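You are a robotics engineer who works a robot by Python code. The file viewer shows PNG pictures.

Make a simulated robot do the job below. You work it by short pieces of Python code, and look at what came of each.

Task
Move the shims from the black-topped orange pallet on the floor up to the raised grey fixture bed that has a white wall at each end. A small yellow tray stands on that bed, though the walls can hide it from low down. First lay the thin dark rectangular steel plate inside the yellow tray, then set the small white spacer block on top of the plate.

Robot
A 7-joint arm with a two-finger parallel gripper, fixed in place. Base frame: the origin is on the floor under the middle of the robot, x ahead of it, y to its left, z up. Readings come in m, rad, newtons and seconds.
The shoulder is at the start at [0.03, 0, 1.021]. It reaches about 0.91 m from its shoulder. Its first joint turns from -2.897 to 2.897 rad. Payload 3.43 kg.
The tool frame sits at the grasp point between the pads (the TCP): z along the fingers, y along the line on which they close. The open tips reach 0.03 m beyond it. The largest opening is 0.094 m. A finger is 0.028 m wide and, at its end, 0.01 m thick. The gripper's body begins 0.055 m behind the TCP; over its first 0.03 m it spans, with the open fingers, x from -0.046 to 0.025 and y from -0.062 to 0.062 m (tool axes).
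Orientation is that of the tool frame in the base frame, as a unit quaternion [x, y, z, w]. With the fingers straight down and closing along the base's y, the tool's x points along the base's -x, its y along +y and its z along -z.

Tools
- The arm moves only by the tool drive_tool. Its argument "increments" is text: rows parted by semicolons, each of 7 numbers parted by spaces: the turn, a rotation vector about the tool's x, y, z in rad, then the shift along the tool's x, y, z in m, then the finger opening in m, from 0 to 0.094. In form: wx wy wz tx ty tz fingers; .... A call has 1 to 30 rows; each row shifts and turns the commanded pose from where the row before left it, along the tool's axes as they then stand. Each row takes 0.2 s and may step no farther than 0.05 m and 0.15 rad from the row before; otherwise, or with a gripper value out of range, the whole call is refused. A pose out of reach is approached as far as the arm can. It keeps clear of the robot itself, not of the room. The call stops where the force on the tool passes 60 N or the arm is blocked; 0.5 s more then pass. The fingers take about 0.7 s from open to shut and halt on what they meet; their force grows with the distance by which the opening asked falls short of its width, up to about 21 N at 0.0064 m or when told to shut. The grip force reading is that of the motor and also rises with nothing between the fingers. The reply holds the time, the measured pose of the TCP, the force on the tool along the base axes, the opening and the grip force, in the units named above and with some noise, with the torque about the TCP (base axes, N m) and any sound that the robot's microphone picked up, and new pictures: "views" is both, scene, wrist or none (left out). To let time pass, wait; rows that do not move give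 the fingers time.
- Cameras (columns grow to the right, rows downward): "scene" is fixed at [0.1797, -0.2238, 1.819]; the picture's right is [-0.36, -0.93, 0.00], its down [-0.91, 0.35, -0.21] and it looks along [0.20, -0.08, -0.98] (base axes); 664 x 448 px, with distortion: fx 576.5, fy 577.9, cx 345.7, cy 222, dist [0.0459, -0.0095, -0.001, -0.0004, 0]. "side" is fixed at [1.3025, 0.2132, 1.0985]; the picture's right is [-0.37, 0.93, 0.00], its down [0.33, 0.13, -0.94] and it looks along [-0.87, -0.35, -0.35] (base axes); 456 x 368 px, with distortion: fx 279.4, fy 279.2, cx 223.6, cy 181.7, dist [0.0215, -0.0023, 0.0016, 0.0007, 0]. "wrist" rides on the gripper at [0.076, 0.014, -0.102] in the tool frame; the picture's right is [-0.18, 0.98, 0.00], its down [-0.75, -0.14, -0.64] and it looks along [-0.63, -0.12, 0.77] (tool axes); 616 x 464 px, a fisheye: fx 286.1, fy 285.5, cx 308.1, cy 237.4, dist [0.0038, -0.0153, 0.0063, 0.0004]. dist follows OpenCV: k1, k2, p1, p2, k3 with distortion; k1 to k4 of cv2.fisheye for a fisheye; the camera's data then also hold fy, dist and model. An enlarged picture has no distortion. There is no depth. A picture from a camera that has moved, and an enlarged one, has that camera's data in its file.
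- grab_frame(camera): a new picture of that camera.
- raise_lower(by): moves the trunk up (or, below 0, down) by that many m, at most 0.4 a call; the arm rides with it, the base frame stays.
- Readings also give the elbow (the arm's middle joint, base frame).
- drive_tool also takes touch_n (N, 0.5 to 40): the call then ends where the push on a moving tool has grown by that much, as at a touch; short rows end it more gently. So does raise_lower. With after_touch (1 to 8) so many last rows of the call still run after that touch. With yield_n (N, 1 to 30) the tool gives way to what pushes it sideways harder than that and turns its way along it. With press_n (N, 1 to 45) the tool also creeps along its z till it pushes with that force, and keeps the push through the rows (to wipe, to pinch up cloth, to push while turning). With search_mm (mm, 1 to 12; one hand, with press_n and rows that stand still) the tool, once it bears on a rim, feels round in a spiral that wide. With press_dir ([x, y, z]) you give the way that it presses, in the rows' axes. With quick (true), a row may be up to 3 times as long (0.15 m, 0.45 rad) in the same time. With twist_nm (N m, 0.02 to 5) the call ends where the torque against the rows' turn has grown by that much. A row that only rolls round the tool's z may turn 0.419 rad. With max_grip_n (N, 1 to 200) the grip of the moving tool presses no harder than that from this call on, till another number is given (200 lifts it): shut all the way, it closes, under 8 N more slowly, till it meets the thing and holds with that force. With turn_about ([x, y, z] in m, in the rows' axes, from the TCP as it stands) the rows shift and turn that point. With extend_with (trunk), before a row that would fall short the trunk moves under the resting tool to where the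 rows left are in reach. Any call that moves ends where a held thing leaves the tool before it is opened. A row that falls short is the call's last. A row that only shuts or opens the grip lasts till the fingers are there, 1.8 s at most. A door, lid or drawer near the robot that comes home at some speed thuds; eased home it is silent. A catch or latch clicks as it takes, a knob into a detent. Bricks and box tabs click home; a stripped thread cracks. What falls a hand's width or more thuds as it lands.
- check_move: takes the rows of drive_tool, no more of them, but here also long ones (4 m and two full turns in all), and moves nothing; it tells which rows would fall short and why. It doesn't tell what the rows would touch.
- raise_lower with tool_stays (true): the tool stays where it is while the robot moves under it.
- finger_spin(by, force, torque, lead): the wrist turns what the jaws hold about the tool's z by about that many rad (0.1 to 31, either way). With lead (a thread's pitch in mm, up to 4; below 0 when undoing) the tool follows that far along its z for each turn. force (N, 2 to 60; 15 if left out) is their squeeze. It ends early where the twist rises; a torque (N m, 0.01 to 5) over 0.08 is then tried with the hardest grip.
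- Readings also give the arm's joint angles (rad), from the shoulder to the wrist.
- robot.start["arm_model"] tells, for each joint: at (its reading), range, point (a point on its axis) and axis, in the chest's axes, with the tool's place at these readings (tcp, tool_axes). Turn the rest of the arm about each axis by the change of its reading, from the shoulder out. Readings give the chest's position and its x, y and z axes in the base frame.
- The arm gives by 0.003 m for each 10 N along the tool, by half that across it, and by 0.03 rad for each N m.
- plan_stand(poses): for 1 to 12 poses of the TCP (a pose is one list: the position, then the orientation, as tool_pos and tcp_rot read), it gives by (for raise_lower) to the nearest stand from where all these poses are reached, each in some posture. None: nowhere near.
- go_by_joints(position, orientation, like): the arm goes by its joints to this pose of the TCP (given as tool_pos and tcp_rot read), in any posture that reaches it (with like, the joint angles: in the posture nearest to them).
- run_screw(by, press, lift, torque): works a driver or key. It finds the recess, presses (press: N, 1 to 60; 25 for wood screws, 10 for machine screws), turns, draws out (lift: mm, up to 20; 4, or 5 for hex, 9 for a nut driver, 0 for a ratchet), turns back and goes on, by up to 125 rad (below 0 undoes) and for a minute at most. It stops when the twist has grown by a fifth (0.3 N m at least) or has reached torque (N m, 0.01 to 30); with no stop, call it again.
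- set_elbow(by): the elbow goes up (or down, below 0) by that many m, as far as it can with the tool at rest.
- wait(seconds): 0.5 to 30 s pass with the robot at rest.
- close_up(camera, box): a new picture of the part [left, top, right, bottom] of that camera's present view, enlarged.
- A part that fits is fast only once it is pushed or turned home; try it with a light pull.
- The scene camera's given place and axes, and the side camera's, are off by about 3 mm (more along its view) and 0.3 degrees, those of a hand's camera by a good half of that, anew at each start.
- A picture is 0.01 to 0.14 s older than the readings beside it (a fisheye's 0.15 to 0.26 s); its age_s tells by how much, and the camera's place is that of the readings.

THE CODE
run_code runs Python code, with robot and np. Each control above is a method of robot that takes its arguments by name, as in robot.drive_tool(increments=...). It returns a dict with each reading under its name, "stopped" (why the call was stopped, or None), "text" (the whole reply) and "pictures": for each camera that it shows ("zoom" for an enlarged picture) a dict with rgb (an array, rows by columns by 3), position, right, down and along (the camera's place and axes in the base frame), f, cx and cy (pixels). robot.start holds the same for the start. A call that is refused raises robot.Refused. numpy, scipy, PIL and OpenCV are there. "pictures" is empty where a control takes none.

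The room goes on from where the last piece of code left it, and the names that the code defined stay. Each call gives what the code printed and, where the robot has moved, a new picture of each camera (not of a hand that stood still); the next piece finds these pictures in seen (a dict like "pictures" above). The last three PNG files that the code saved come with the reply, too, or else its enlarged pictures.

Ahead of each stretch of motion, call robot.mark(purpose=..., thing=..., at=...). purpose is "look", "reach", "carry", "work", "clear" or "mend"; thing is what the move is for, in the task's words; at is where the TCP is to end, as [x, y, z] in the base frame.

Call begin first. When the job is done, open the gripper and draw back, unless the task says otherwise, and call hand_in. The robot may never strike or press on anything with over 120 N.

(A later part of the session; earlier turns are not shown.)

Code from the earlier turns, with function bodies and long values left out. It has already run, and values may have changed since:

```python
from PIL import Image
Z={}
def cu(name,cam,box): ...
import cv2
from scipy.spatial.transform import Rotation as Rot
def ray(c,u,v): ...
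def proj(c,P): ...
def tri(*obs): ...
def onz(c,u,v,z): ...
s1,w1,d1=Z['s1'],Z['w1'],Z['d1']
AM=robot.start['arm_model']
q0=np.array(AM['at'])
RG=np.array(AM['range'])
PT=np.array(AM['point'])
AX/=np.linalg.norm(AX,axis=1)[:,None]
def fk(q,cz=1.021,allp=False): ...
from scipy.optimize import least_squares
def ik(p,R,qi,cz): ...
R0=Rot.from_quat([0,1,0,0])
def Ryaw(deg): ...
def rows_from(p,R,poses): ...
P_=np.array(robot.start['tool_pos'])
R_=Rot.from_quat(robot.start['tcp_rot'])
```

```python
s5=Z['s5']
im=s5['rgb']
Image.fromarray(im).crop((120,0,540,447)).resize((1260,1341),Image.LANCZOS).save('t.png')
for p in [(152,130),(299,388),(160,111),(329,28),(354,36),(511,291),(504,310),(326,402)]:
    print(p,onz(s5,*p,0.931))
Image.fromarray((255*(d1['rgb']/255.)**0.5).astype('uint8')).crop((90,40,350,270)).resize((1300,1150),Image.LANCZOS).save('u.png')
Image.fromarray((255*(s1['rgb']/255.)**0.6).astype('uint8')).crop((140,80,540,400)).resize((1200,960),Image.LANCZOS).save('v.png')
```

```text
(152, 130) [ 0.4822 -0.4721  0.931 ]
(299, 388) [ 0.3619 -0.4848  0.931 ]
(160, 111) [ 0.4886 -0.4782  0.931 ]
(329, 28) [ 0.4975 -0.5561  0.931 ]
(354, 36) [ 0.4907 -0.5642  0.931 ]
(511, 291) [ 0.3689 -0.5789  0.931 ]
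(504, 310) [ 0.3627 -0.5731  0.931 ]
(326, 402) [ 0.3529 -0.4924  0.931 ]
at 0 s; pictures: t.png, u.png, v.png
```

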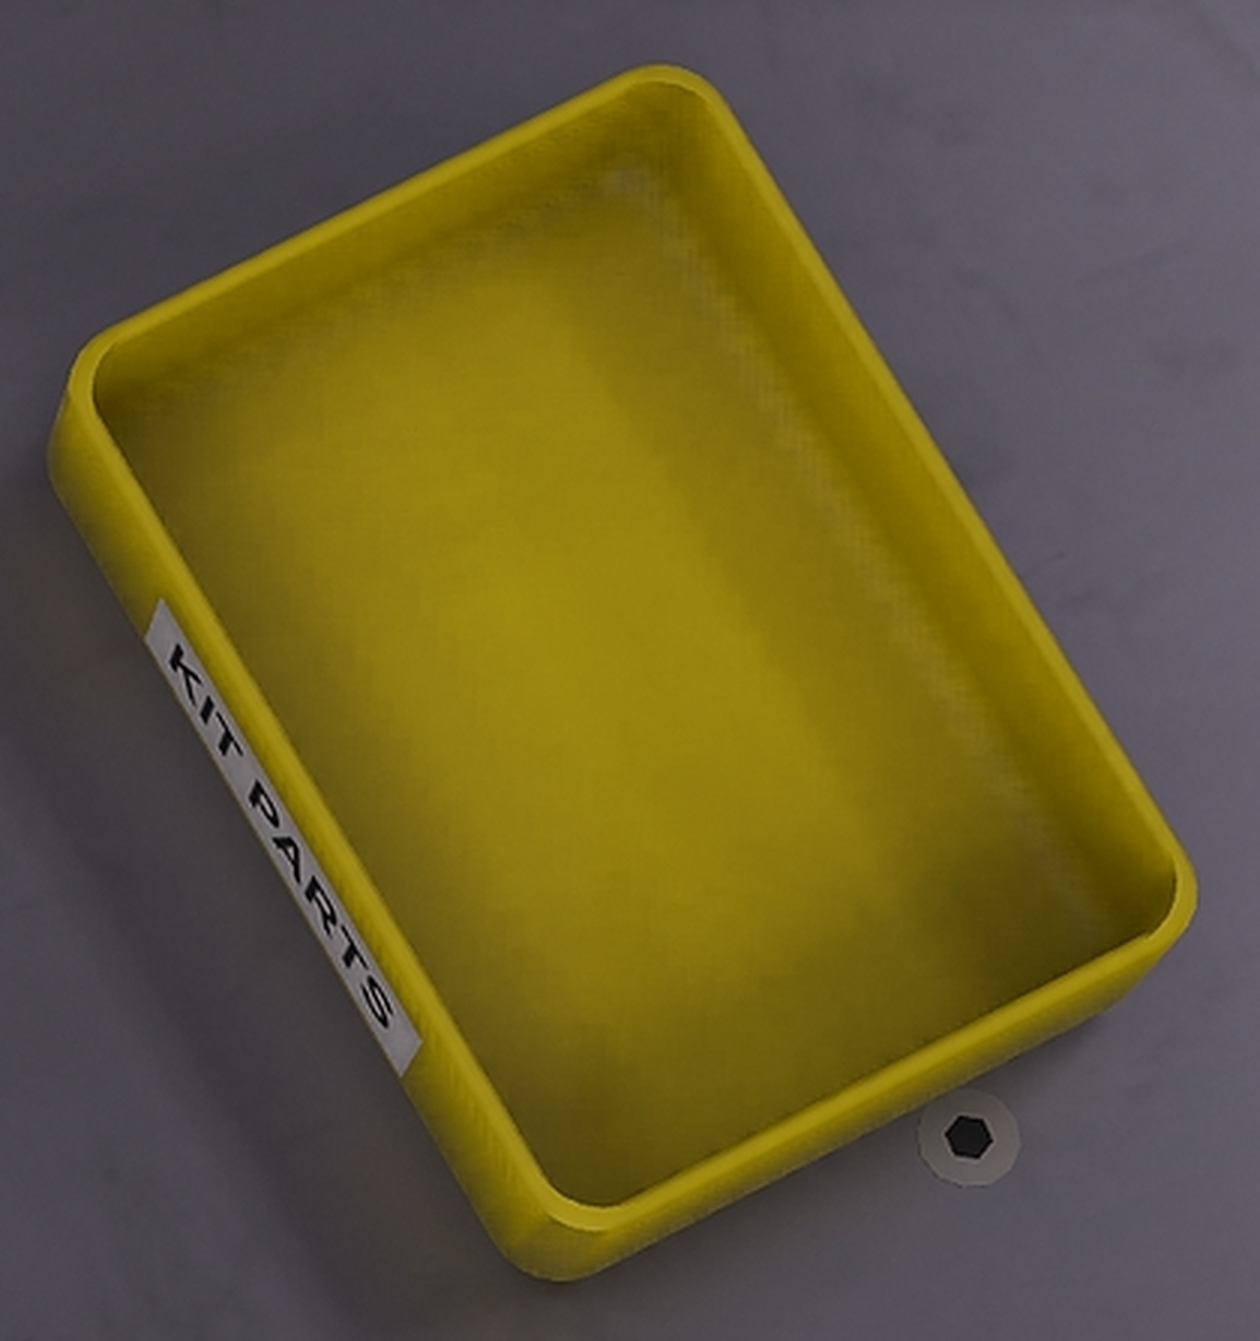

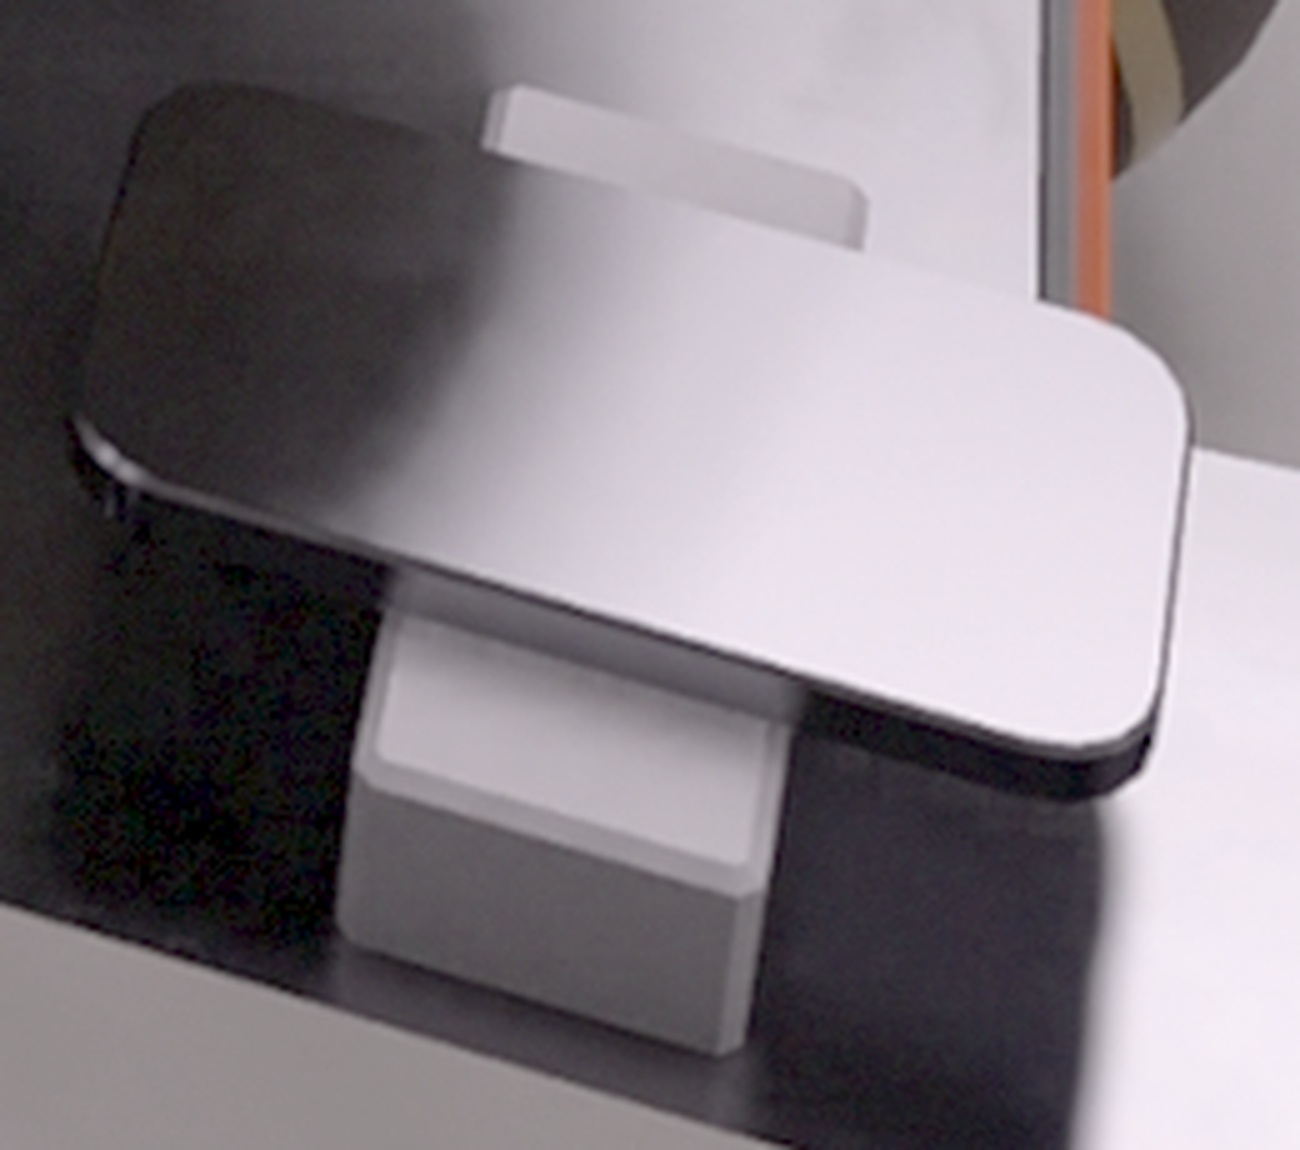

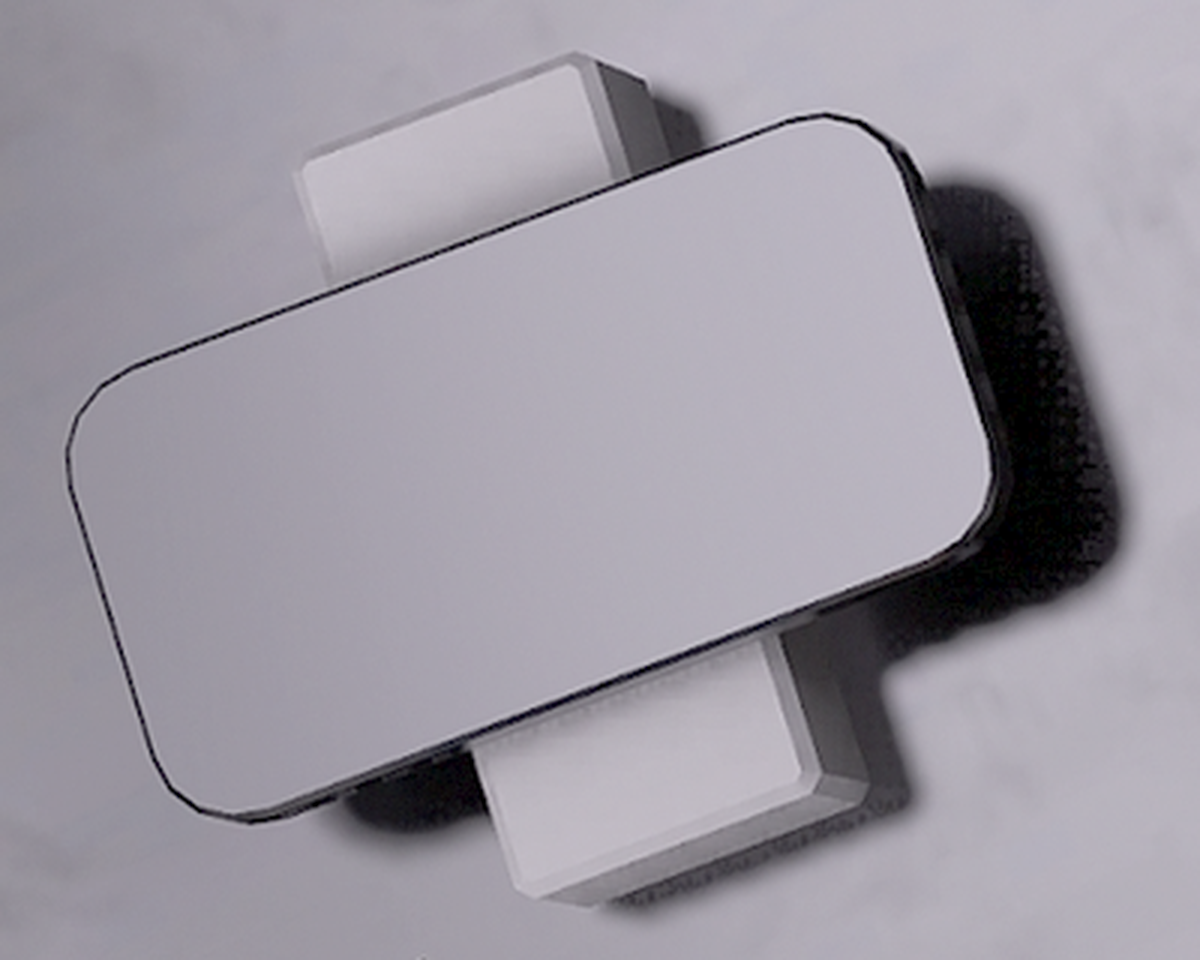

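```python
from scipy.interpolate import make_interp_spline, BSpline
from scipy.spatial.transform import Slerp
ST={'p':P_,'R':R_}
def upd(r,show=True):
    ST['p']=np.array(r['tool_pos']);ST['R']=Rot.from_quat(r['tcp_rot']);ST['r']=r
    if show: print(r['text'])
    return r
def curve(pts):
    pts=np.array(pts,float);n=len(pts);k=min(2,n-1)
    t=np.r_[[0]*k,np.linspace(0,1,n-k+1),[1]*k]
    C=BSpline(t,pts,k)(np.linspace(0,1,800))
    s=np.r_[0,np.cumsum(np.linalg.norm(np.diff(C,axis=0),axis=1))]
    return C,s
def path(pts,R1,g0,g1=None,vmax=0.046,acc=3,dec=3,rot=(0,1),p=None,R=None,gr=(0.3,0.8)):
    p=ST['p'] if p is None else p; R=ST['R'] if R is None else R
    g1=g0 if g1 is None else g1
    C,s=curve([p]+list(pts));L=s[-1]
    sl=Slerp([0,1],Rot.concatenate([R,R1]));ang=(R.inv()*R1).magnitude()
    for n in range(2,80):
        i=np.arange(n);w=np.minimum(1,np.minimum((i+0.7)/(acc+0.7),(n-1-i+0.7)/(dec+0.7)))
        u=np.cumsum(w)/w.sum()
        a=np.clip((u-rot[0])/(rot[1]-rot[0]),0,1);a=0.5*a+0.5*a*a*(3-2*a)
        if np.diff(np.r_[0,u]).max()*L<=vmax and np.diff(np.r_[0,a]).max()*ang<=0.14: break
    gg=np.clip((u-gr[0])/(gr[1]-gr[0]),0,1)
    return [(np.array([np.interp(x*L,s,C[:,j]) for j in range(3)]),sl(min(1,aa)),g0+(g1-g0)*g) for x,aa,g in zip(u,a,gg)]
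def rows(ps): return rows_from(ST['p'],ST['R'],ps)
robot.mark(purpose='reach',thing='thin dark rectangular steel plate',at=[0.487,0.18,0.336])
upd(robot.raise_lower(by=-0.03))
ps=path([[0.487,0.18,0.62],[0.487,0.18,0.39]],Ryaw(90),0.094,0.08,rot=(0,0.9))
print(len(ps),robot.check_move(increments=rows(ps))['text'])
upd(robot.drive_tool(increments=rows(ps)));
```

```text
clock: 0.9
tool_pos: [0.3795, 0.1683, 1.101]
tcp_rot: [0.0, 1.0, 0.001, 0.0]
wrist_force: [-0.1, -0.8, -0.3]
ft_torque: [0.01, 0.04, 0.0]
finger_gap: 0.094
grip_force: 0.1
joint angles: [-0.257, 0.044, 0.202, 1.78, -0.009, 1.319, 0.461]
elbow: [0.0791, 0.0217, 1.3522]
trunk travel left (down, up): [-0.001, 0.589]
chest position: [0.0001, 0.0002, 0.9896]
chest axes: [[1.0, 0.0, -0.0001], [0.0, 1.0, -0.0001], [0.0001, 0.0001, 1.0]]
19 every row is in reach
clock: 5.2
tool_pos: [0.4864, 0.1791, 0.3901]
tcp_rot: [0.707, -0.707, 0.001, 0.001]
wrist_force: [-0.4, -0.4, -0.1]
ft_torque: [-0.02, -0.02, 0.0]
finger_gap: 0.0798
grip_force: 0.0
joint angles: [-0.229, 1.726, 0.222, 1.133, -0.684, 0.356, -0.723]
elbow: [0.3725, 0.0886, 0.898]
joints allow a turn about the tool's z of: [4.887, -2.618]
trunk travel left (down, up): [-0.001, 0.589]
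chest position: [0.0003, 0.0002, 0.9901]
chest axes: [[1.0, 0.0, -0.0003], [0.0, 1.0, -0.0001], [0.0003, 0.0001, 1.0]]
at 5 s; pictures: scene, wrist, side
```

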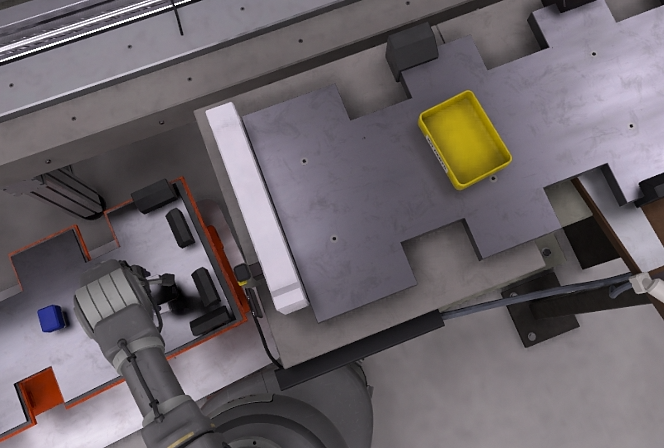

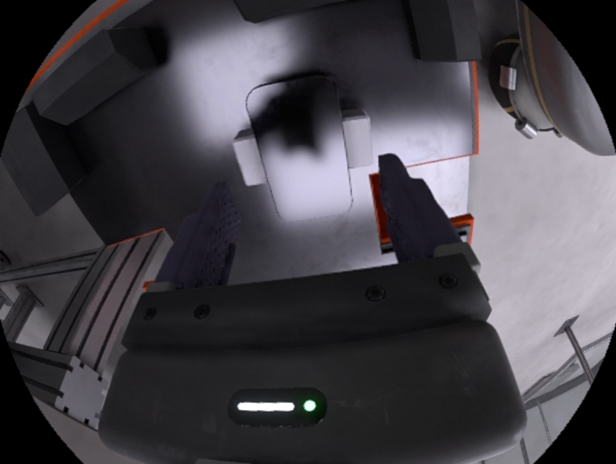

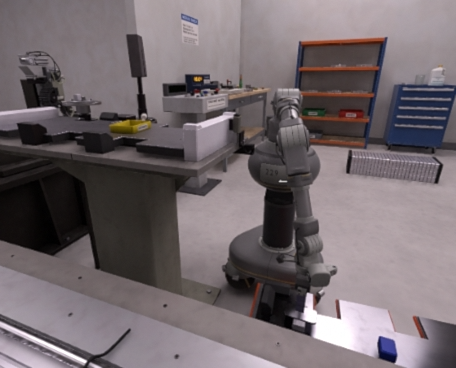

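```python
w4=cu('w4','wrist',[205,55,415,240]);
d5=cu('d5','side',[265,265,345,345]);
def rect(c,center,z,half=0.075,res=0.00015,yaw=0):
    n=int(2*half/res); a=(np.arange(n)-n/2)*res
    U,V=np.meshgrid(a,-a)
    ca,sa=np.cos(np.radians(yaw)),np.sin(np.radians(yaw))
    P=np.stack([center[0]+ca*U-sa*V,center[1]+sa*U+ca*V,np.full_like(U,z)],-1).reshape(-1,3)
    uv=proj(c,P).reshape(n,n,2).astype('float32')
    im=cv2.remap(c['rgb'],uv[...,0],uv[...,1],cv2.INTER_CUBIC)
    return (255*(im/255.)**0.7).astype('uint8')
Image.fromarray((255*(w4['rgb']/255.)**0.7).astype('uint8')).resize((1232,1232),Image.LANCZOS).save('w4b.png')
Image.fromarray(rect(w4,[0.487,0.18],0.313)).save('r.png')
```

```text
w4 2.38 times; it has an f, cx and cy of its own {'position': array([0.4717, 0.1023, 0.4912]), 'right': array([-0.983 ,  0.1837,  0.001 ]), 'down': array([0.1419, 0.7554, 0.6399]), 'along': array([ 0.1169,  0.6291, -0.7685]), 'f': 680.3, 'cx': 301.6, 'cy': 573.2, 'age_s': 0.21, 'rgb': (616, 616, 3)}
d5 4.71 times; it has an f, cx and cy of its own {'position': array([1.3025, 0.2132, 1.0985]), 'right': array([-0.3691,  0.9294,  0.    ]), 'down': array([ 0.3291,  0.1307, -0.9352]), 'along': array([-0.8692, -0.3452, -0.3541]), 'f': 1316.1, 'cx': -152.2, 'cy': -389.5, 'age_s': 0.097, 'rgb': (373, 456, 3)}
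at 5 s; pictures: d5.png, w4b.png, r.png
```

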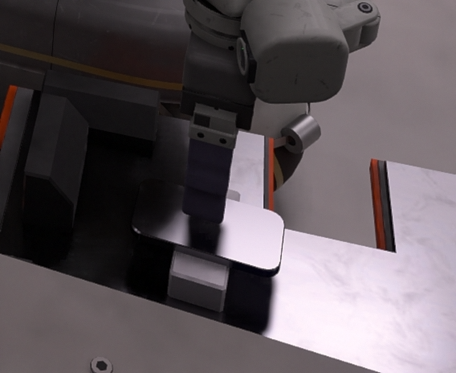

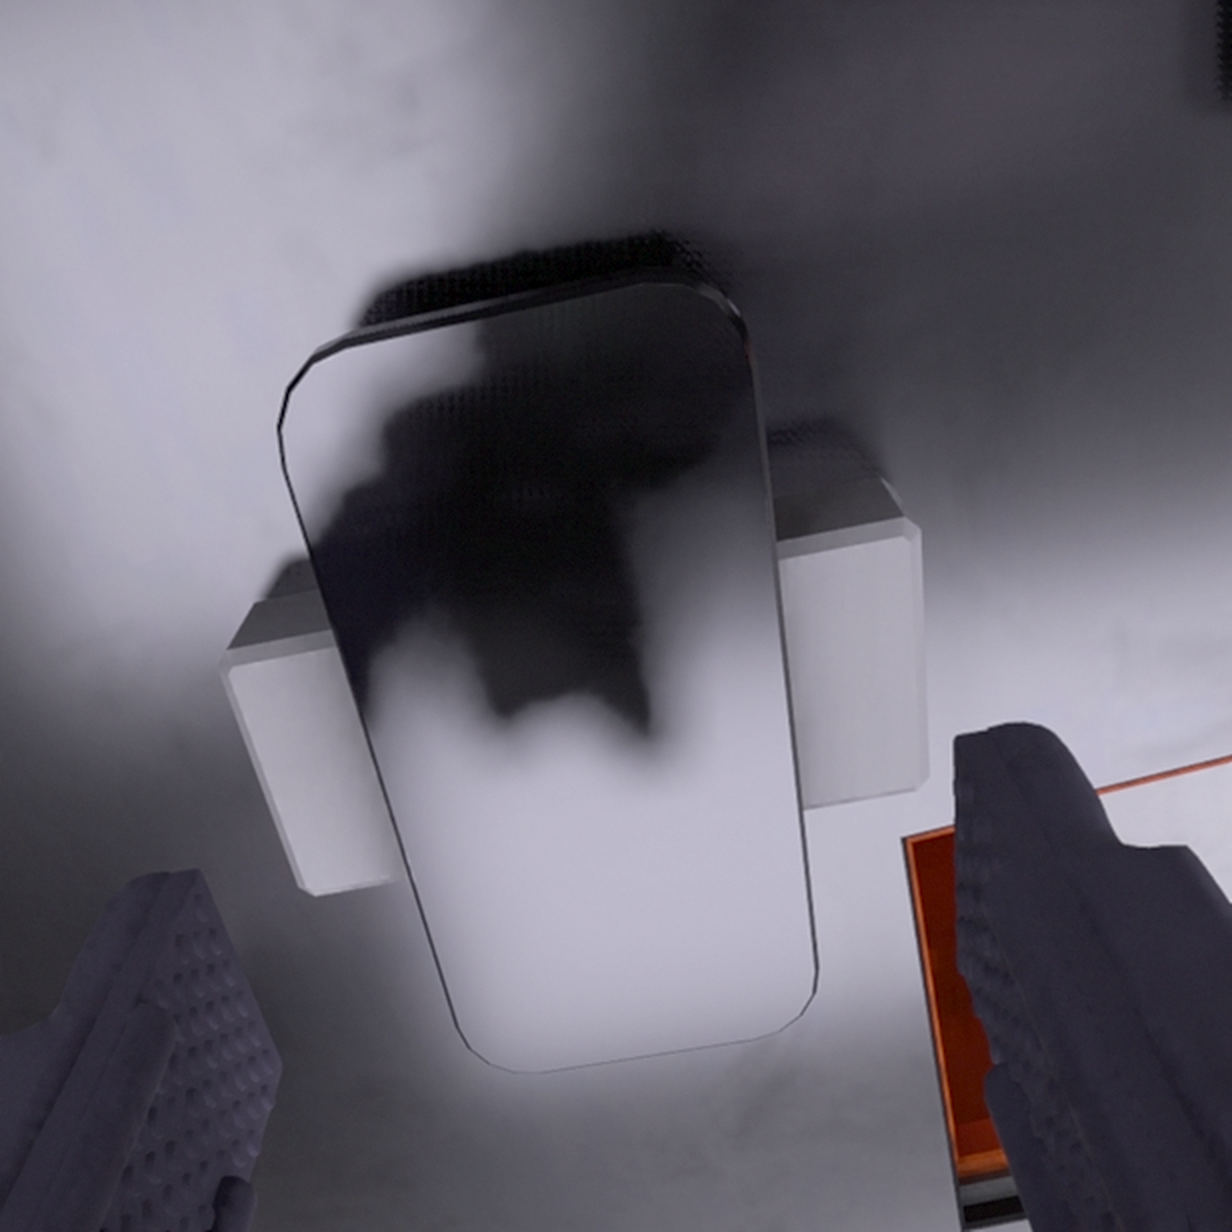

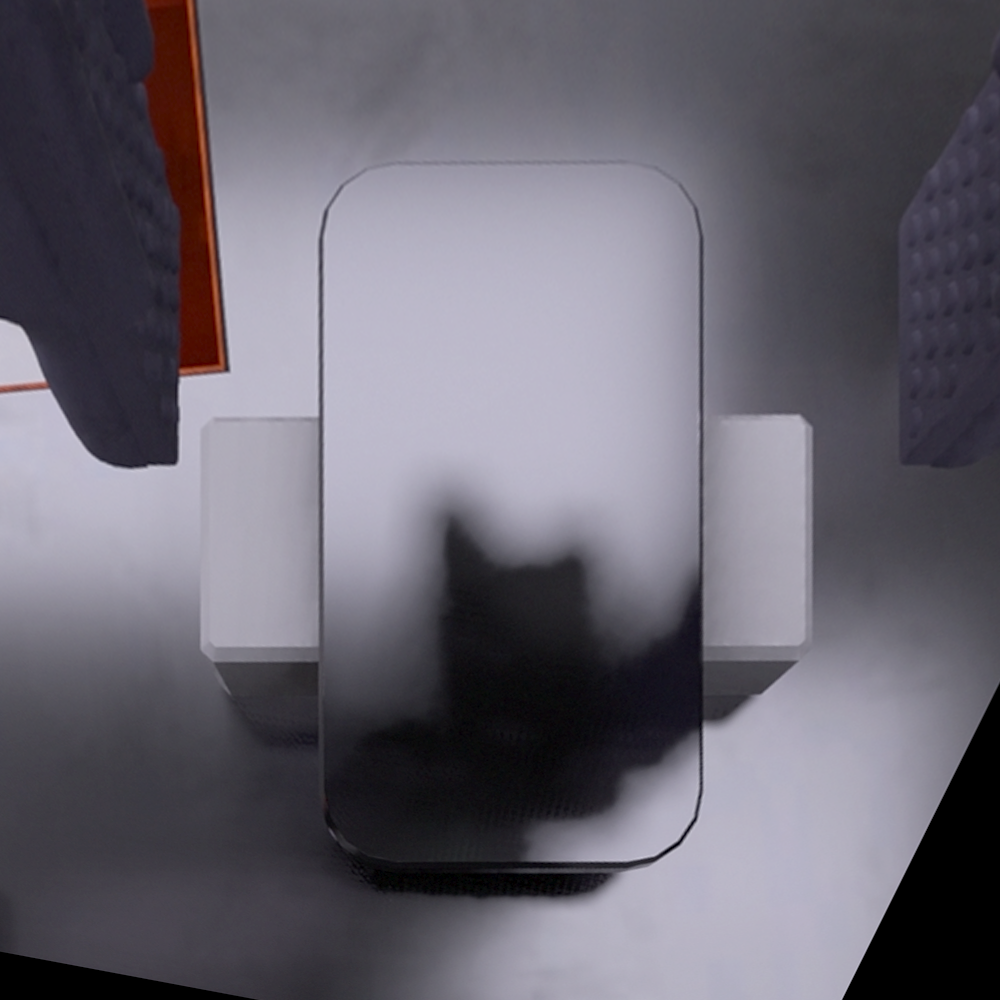

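```python
for z in (0.297,0.299,0.301):
    print(z,[onz(w4,u/2-.25,v/2-.25,z)[:2] for u,v in [(230,669),(912,536),(919,788),(311,894)]])
    print(z,[onz(s1,140+u/3-.33,80+v/3-.33,z)[:2] for u,v in [(575,60),(803,779),(527,893),(299,165)]])
robot.mark(purpose='reach',thing='thin dark rectangular steel plate',at=[0.4883,0.182,0.33])
R1=Ryaw(90)
ps=[(np.array([0.4875,0.1808,0.376]),R1,0.078),(np.array([0.4883,0.182,0.36]),R1,0.074),(np.array([0.4883,0.182,0.345]),R1,0.074),(np.array([0.4883,0.182,0.338]),R1,0.074)]
for z in np.r_[0.335,np.arange(0.333,0.3225,-0.001)]: ps.append((np.array([0.4883,0.182,z]),R1,0.074))
upd(robot.drive_tool(increments=rows(ps)+'; 0 0 0 0 0 -0.0008 0.074',touch_n=2.5,after_touch=1));
cu('d6','side',[270,290,335,350]);
cu('w5','wrist',[180,70,440,290]);
```

```text
0.297 [array([0.5376, 0.1635]), array([0.4405, 0.1633]), array([0.441 , 0.2002]), array([0.5378, 0.2006])]
0.297 [array([0.5368, 0.171 ]), array([0.4392, 0.1705]), array([0.4379, 0.2072]), array([0.5364, 0.2078])]
0.299 [array([0.5369, 0.1629]), array([0.4408, 0.1627]), array([0.4413, 0.1992]), array([0.5371, 0.1996])]
0.299 [array([0.5364, 0.1705]), array([0.4389, 0.17  ]), array([0.4376, 0.2066]), array([0.536 , 0.2072])]
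0.301 [array([0.5362, 0.1623]), array([0.4411, 0.162 ]), array([0.4416, 0.1982]), array([0.5364, 0.1985])]
0.301 [array([0.5359, 0.17  ]), array([0.4385, 0.1695]), array([0.4373, 0.2061]), array([0.5355, 0.2067])]
clock: 8.9
tool_pos: [0.4875, 0.1806, 0.3339]
tcp_rot: [-0.706, 0.708, 0.001, 0.002]
wrist_force: [0.0, -0.2, -0.4]
ft_torque: [-0.01, 0.03, 0.03]
finger_gap: 0.0739
grip_force: 0.1
joint angles: [-0.222, 1.925, 0.288, 0.855, -0.677, 0.433, -0.82]
elbow: [0.3491, 0.0834, 0.8341]
joints allow a turn about the tool's z of: [4.712, -2.443]
a touch in row 7; it went on from row 17
trunk travel left (down, up): [-0.001, 0.589]
chest position: [0.0003, 0.0002, 0.9901]
chest axes: [[1.0, 0.0, -0.0003], [0.0, 1.0, -0.0001], [0.0003, 0.0001, 1.0]]
d6 6.28 times; it has an f, cx and cy of its own {'position': array([1.3025, 0.2132, 1.0985]), 'right': array([-0.3691,  0.9294,  0.    ]), 'down': array([ 0.3291,  0.1307, -0.9352]), 'along': array([-0.8692, -0.3452, -0.3541]), 'f': 1756.0, 'cx': -263.3, 'cy': -674.7, 'age_s': 0.081, 'rgb': (373, 456, 3)}
w5 1.91 times; it has an f, cx and cy of its own {'position': array([0.4734, 0.1046, 0.4356]), 'right': array([-0.9825,  0.1863, -0.0026]), 'down': array([0.1407, 0.7509, 0.6453]), 'along': array([ 0.1222,  0.6336, -0.7639]), 'f': 547.6, 'cx': 302.4, 'cy': 452.0, 'age_s': 0.227, 'rgb': (616, 616, 3)}
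at 9 s; pictures: scene, wrist, side, d6.png, w5.png
```

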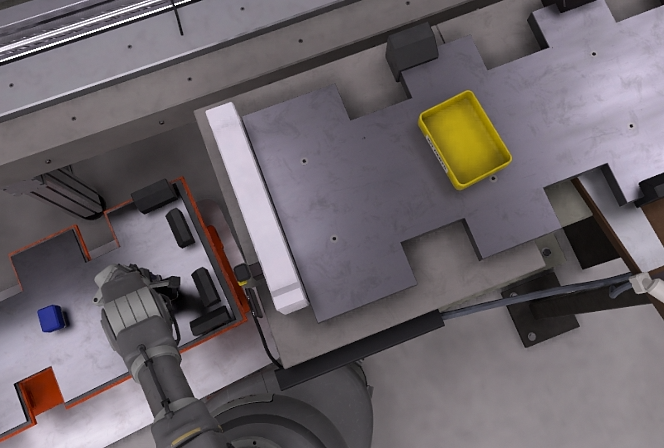

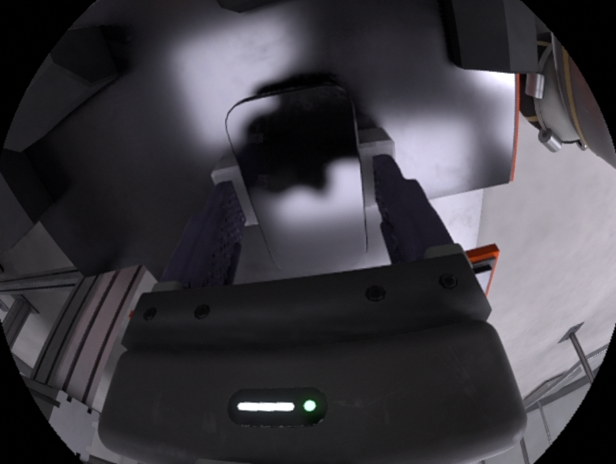

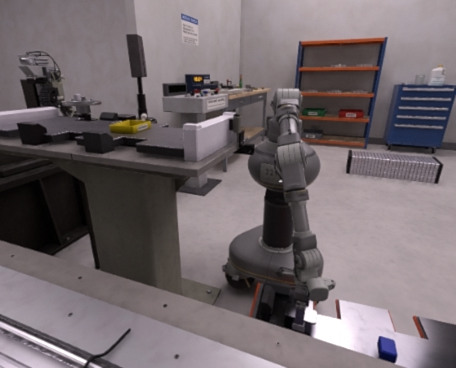

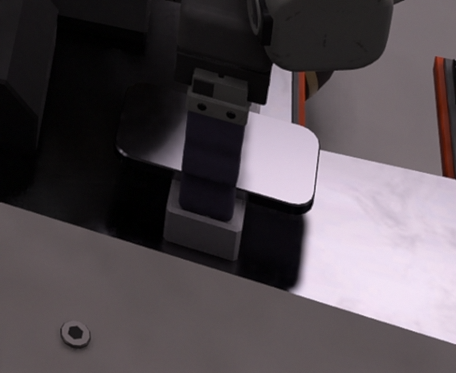

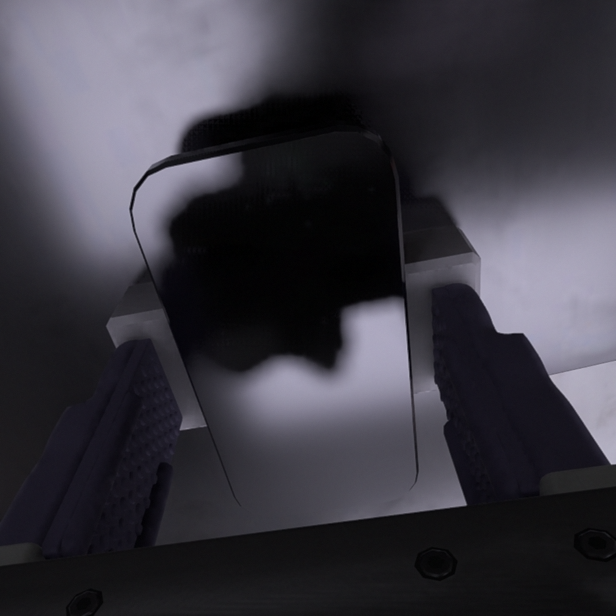

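```python
w5=Z['w5'];d6=Z['d6']
Image.fromarray((255*(w5['rgb']/255.)**0.5).astype('uint8')).resize((1232,1232),Image.LANCZOS).save('w5b.png')
Image.fromarray((255*(d6['rgb']/255.)**0.45).astype('uint8')).crop((100,70,340,280)).resize((1200,1050),Image.LANCZOS).save('u.png')
Image.fromarray(rect(w5,[0.487,0.18],0.313)).save('r.png')
```

```text
at 9 s; pictures: w5b.png, u.png, r.png
```

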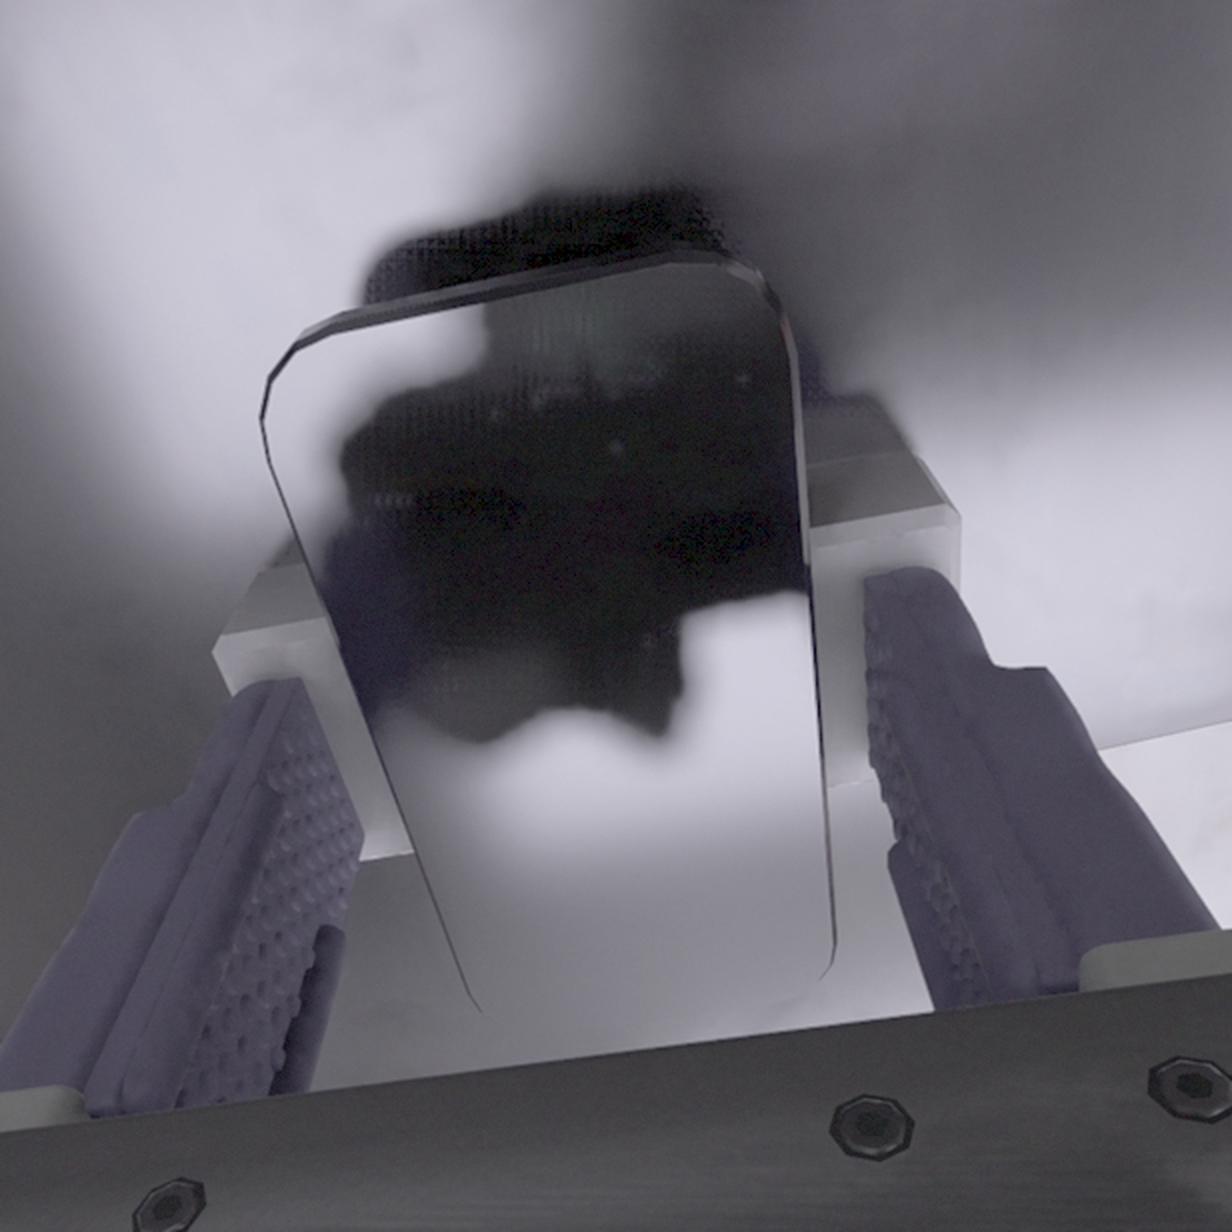

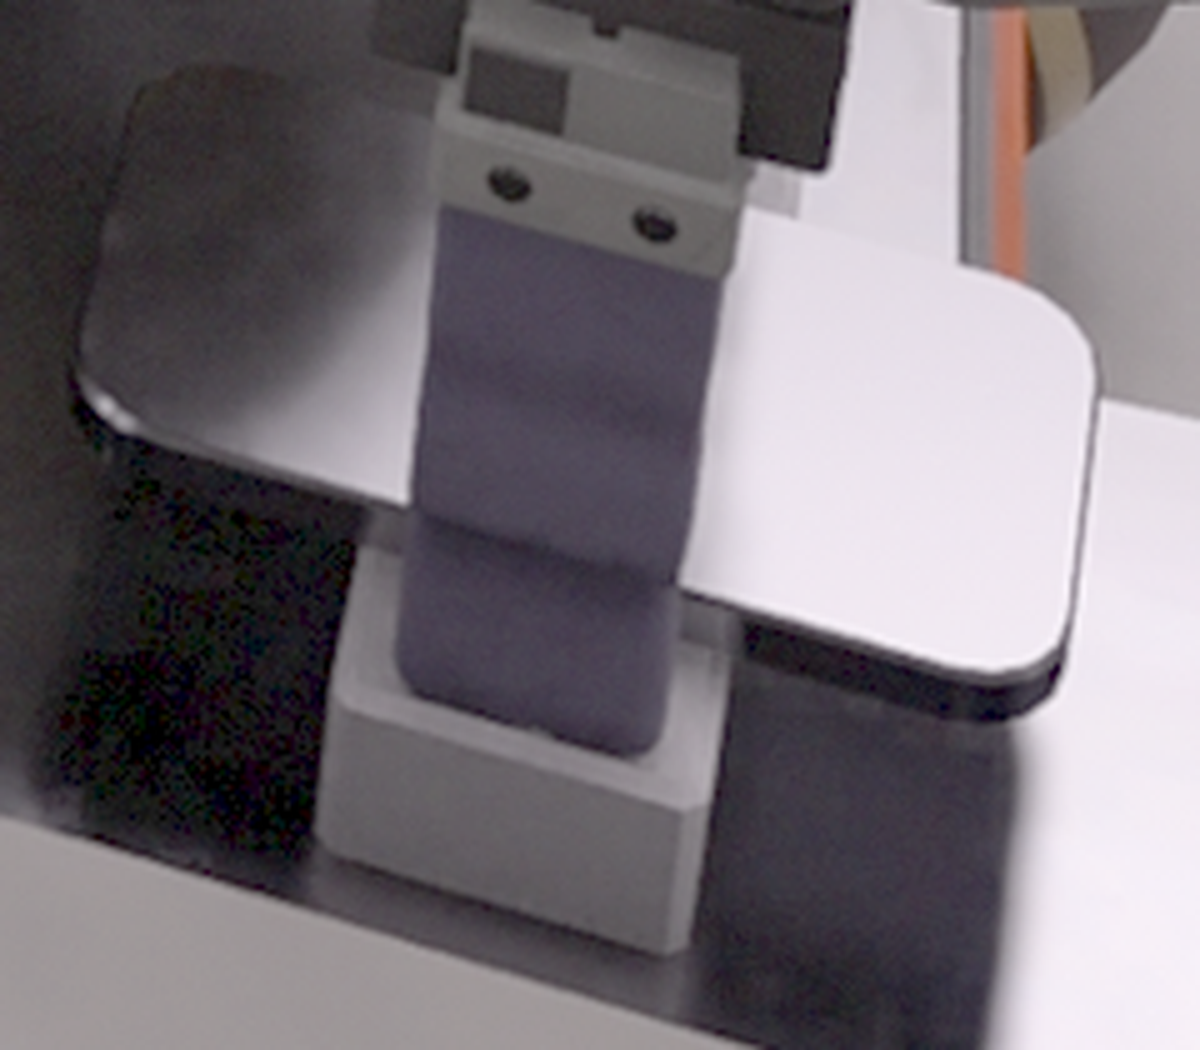

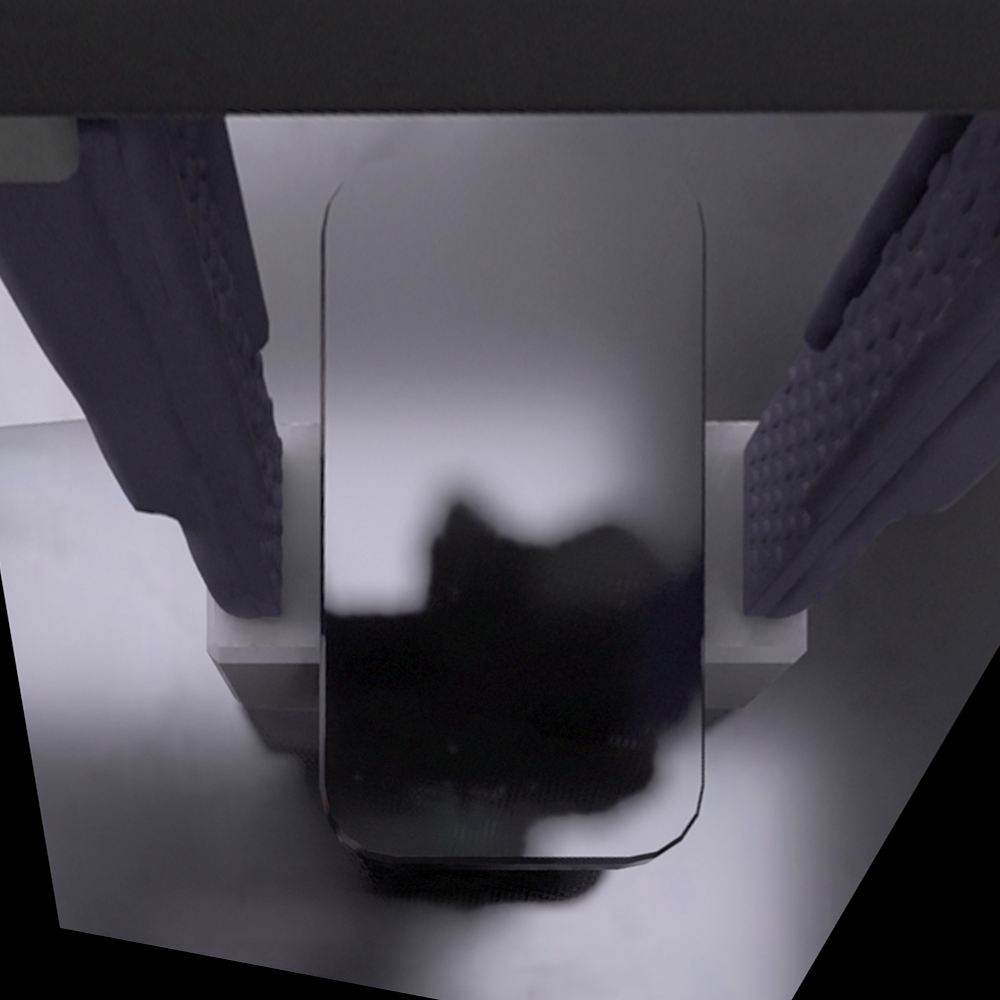

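```python
upd(robot.drive_tool(increments='0 0 0 0 0 0 0'))
cu('s6','scene',[170,300,390,448]);
cu('d7','side',[215,95,335,205]);
cu('w6','wrist',[180,70,440,290]);
```

```text
clock: 10.1
tool_pos: [0.4877, 0.1817, 0.3348]
tcp_rot: [-0.707, 0.707, 0.002, 0.001]
wrist_force: [-0.8, 0.3, 1.7]
mean force: [-0.51, -0.14, 0.47]
ft_torque: [-0.02, -0.03, -0.01]
finger_gap: 0.06
grip_force: 21.5
joint angles: [-0.222, 1.923, 0.288, 0.857, -0.677, 0.435, -0.82]
elbow: [0.3491, 0.0834, 0.8341]
joints allow a turn about the tool's z of: [4.712, -2.443]
trunk travel left (down, up): [-0.001, 0.589]
chest position: [0.0002, 0.0001, 0.9901]
chest axes: [[1.0, 0.0, -0.0002], [0.0, 1.0, 0.0], [0.0002, 0.0, 1.0]]
s6 3.03 times; it has an f, cx and cy of its own {'position': array([ 0.1797, -0.2238,  1.819 ]), 'right': array([-0.3552, -0.9348,  0.    ]), 'down': array([-0.9129,  0.3469, -0.215 ]), 'along': array([ 0.201 , -0.0764, -0.9766]), 'f': 1746.8, 'cx': 529.7, 'cy': -233.6, 'age_s': 0.111, 'rgb': (447, 664, 3)}
d7 3.39 times; it has an f, cx and cy of its own {'position': array([1.3025, 0.2132, 1.0985]), 'right': array([-0.3691,  0.9294,  0.    ]), 'down': array([ 0.3291,  0.1307, -0.9352]), 'along': array([-0.8692, -0.3452, -0.3541]), 'f': 946.0, 'cx': 54.7, 'cy': 293.5, 'age_s': 0.104, 'rgb': (373, 456, 3)}
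w6 1.91 times; it has an f, cx and cy of its own {'position': array([0.4728, 0.1055, 0.4377]), 'right': array([-0.9823,  0.1872,  0.0006]), 'down': array([0.1437, 0.7516, 0.6438]), 'along': array([ 0.12  ,  0.6325, -0.7652]), 'f': 547.6, 'cx': 302.4, 'cy': 452.0, 'age_s': 0.217, 'rgb': (616, 616, 3)}
at 10 s; pictures: scene, wrist, side, s6.png, d7.png, w6.png
```

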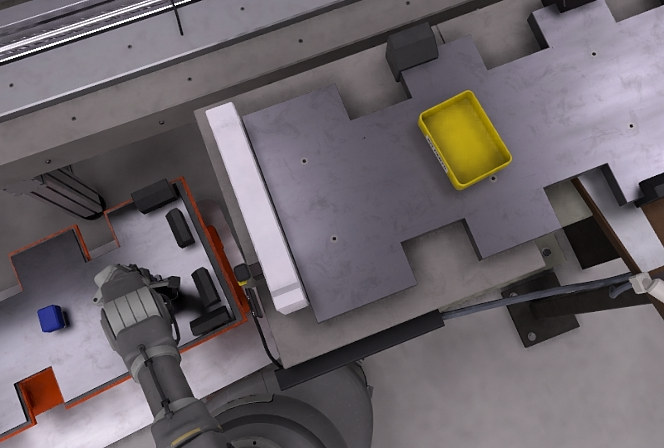

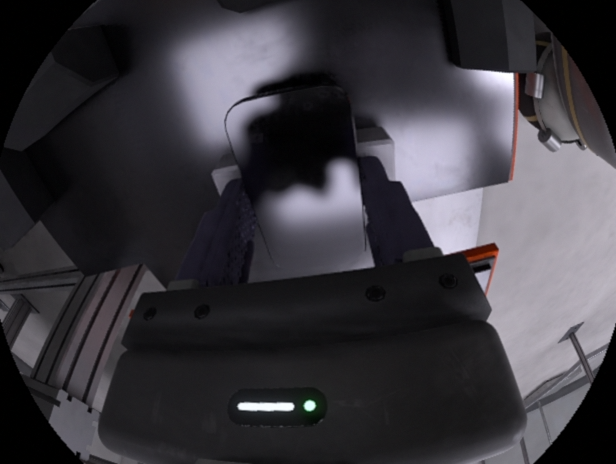

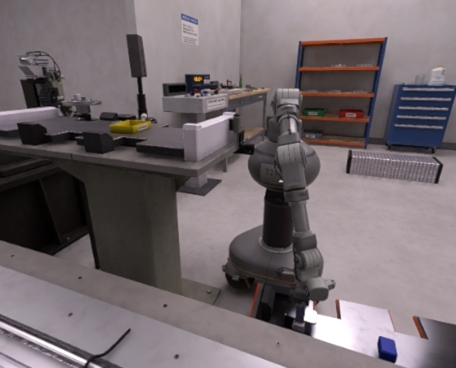

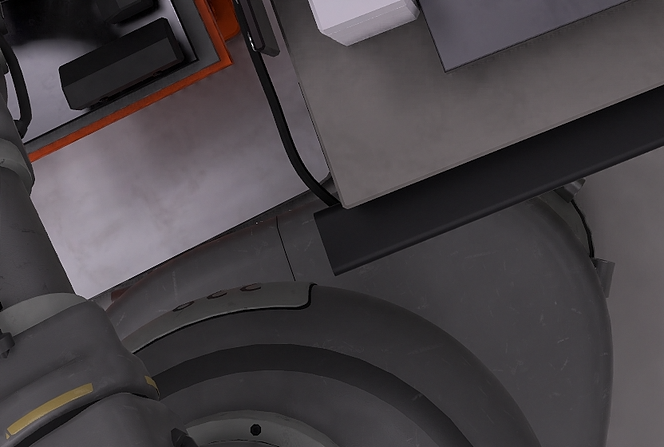

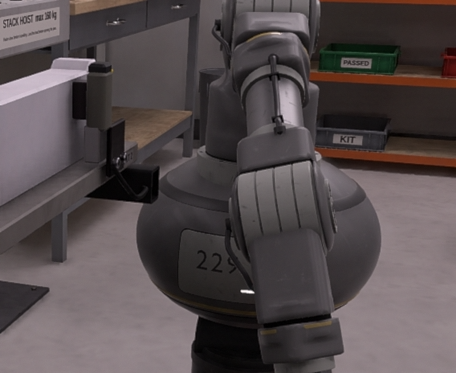

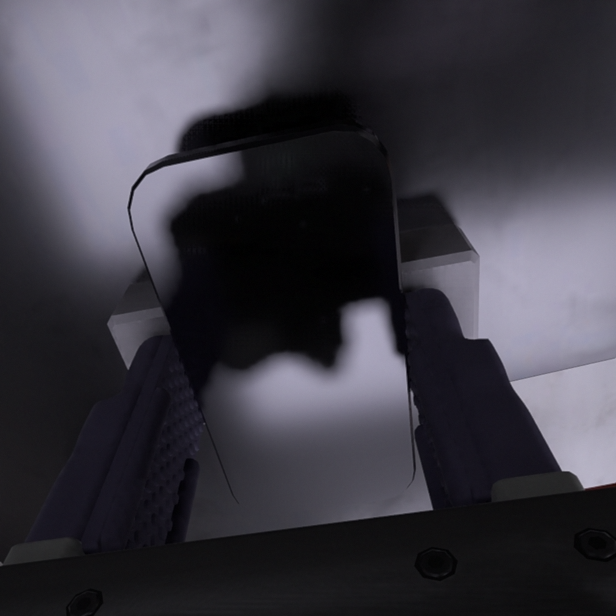

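```python
s6,d7=Z['s6'],Z['d7']
print('duct corner',tri((s6,335,274),(d7,159,167)))
for u,v in [(136,238),(381,238)]:
    o,d=ray(d7,u,v); t=-(o[:2]@d[:2])/(d[:2]@d[:2]); P=o+t*d; print('ball',P,np.linalg.norm(P[:2]))
for u,v in [(320,284),(400,306),(480,366),(270,282),(200,296)]:
    P=onz(s6,u,v,0.67);print(P,np.linalg.norm(P[:2]))
TC=np.array([0.4255,-0.525])
for cz in (0.99,1.04,1.09,1.2):
    for z in (0.934,0.99,1.05):
        print(cz,z,ik(np.r_[TC,z],Ryaw(6.3).as_matrix(),np.array([0.93,0.9,0,0.8,0,1.4,-1.0]),cz))
ps=path([[0.4877,0.1817,0.5],[0.48,0.18,0.85],[0.48,0.15,1.09],[0.46,-0.25,1.09],[*TC,1.06],[*TC,0.985]],Ryaw(6.3),0,rot=(0.35,0.95),vmax=0.049)
print(len(ps))
print(robot.check_move(increments=rows(ps[::2]+ps[-1:]))['text'])
```

```text
duct corner (array([ 0.1559, -0.1001,  0.8231]), [0.0004870764115509538, 0.0004870764115510442])
ball [ 0.0472 -0.1592  0.6903] 0.16604648071527828
ball [-0.0055  0.1716  0.7132] 0.17170578430029174
[ 0.15   -0.0707  0.67  ] 0.16585621400319456
[ 0.1195 -0.1135  0.67  ] 0.16479278370077088
[ 0.0678 -0.148   0.67  ] 0.16283393944810476
[ 0.1624 -0.0415  0.67  ] 0.1676400111501529
[0.1701 0.0025 0.67  ] 0.1700865954083636
0.99 0.934 (array([ 0.9276,  0.964 ,  0.0071,  0.8008, -0.0059,  1.3767, -1.0323]), np.float64(6.384078268993964e-08))
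0.99 0.99 (array([ 0.9268,  0.964 ,  0.006 ,  0.6349, -0.0048,  1.5426, -1.0331]), np.float64(1.1642958252808382e-06))
0.99 1.05 (array([ 0.9242,  1.0842, -0.0065,  0.2145,  0.006 ,  1.8359, -1.0354]), np.float64(0.003932418680796184))
1.04 0.934 (array([ 0.9281,  0.9968,  0.0076,  0.8859, -0.0067,  1.2589, -1.0317]), np.float64(3.7865707835806483e-07))
1.04 0.99 (array([ 0.9275,  0.9618,  0.007 ,  0.7874, -0.0058,  1.3924, -1.0323]), np.float64(1.2098796823950157e-07))
1.04 1.05 (array([ 0.9265,  0.9712,  0.0056,  0.5913, -0.0046,  1.5791, -1.0333]), np.float64(1.6021262862955712e-06))
1.09 0.934 (array([ 0.9283,  1.0496,  0.0079,  0.9324, -0.0074,  1.1596, -1.0313]), np.float64(6.065486512180259e-07))
1.09 0.99 (array([ 0.928 ,  0.9917,  0.0076,  0.8779, -0.0066,  1.272 , -1.0318]), np.float64(3.4176596724526295e-07))
1.09 1.05 (array([ 0.9274,  0.959 ,  0.0069,  0.7632, -0.0056,  1.4194, -1.0325]), np.float64(2.500005915640492e-07))
1.2 0.934 (array([ 0.9282,  1.2205,  0.0077,  0.924 , -0.0086,  0.997 , -1.0307]), np.float64(7.61960241274735e-07))
1.2 0.99 (array([ 0.9283,  1.1248,  0.0079,  0.9467, -0.0081,  1.0701, -1.0309]), np.float64(7.347358674109008e-07))
1.2 1.05 (array([ 0.9283,  1.0424,  0.0078,  0.9286, -0.0073,  1.1706, -1.0313]), np.float64(5.855289108282547e-07))
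33
every row is in reach
at 10 s; pictures: scene, wrist, side
```

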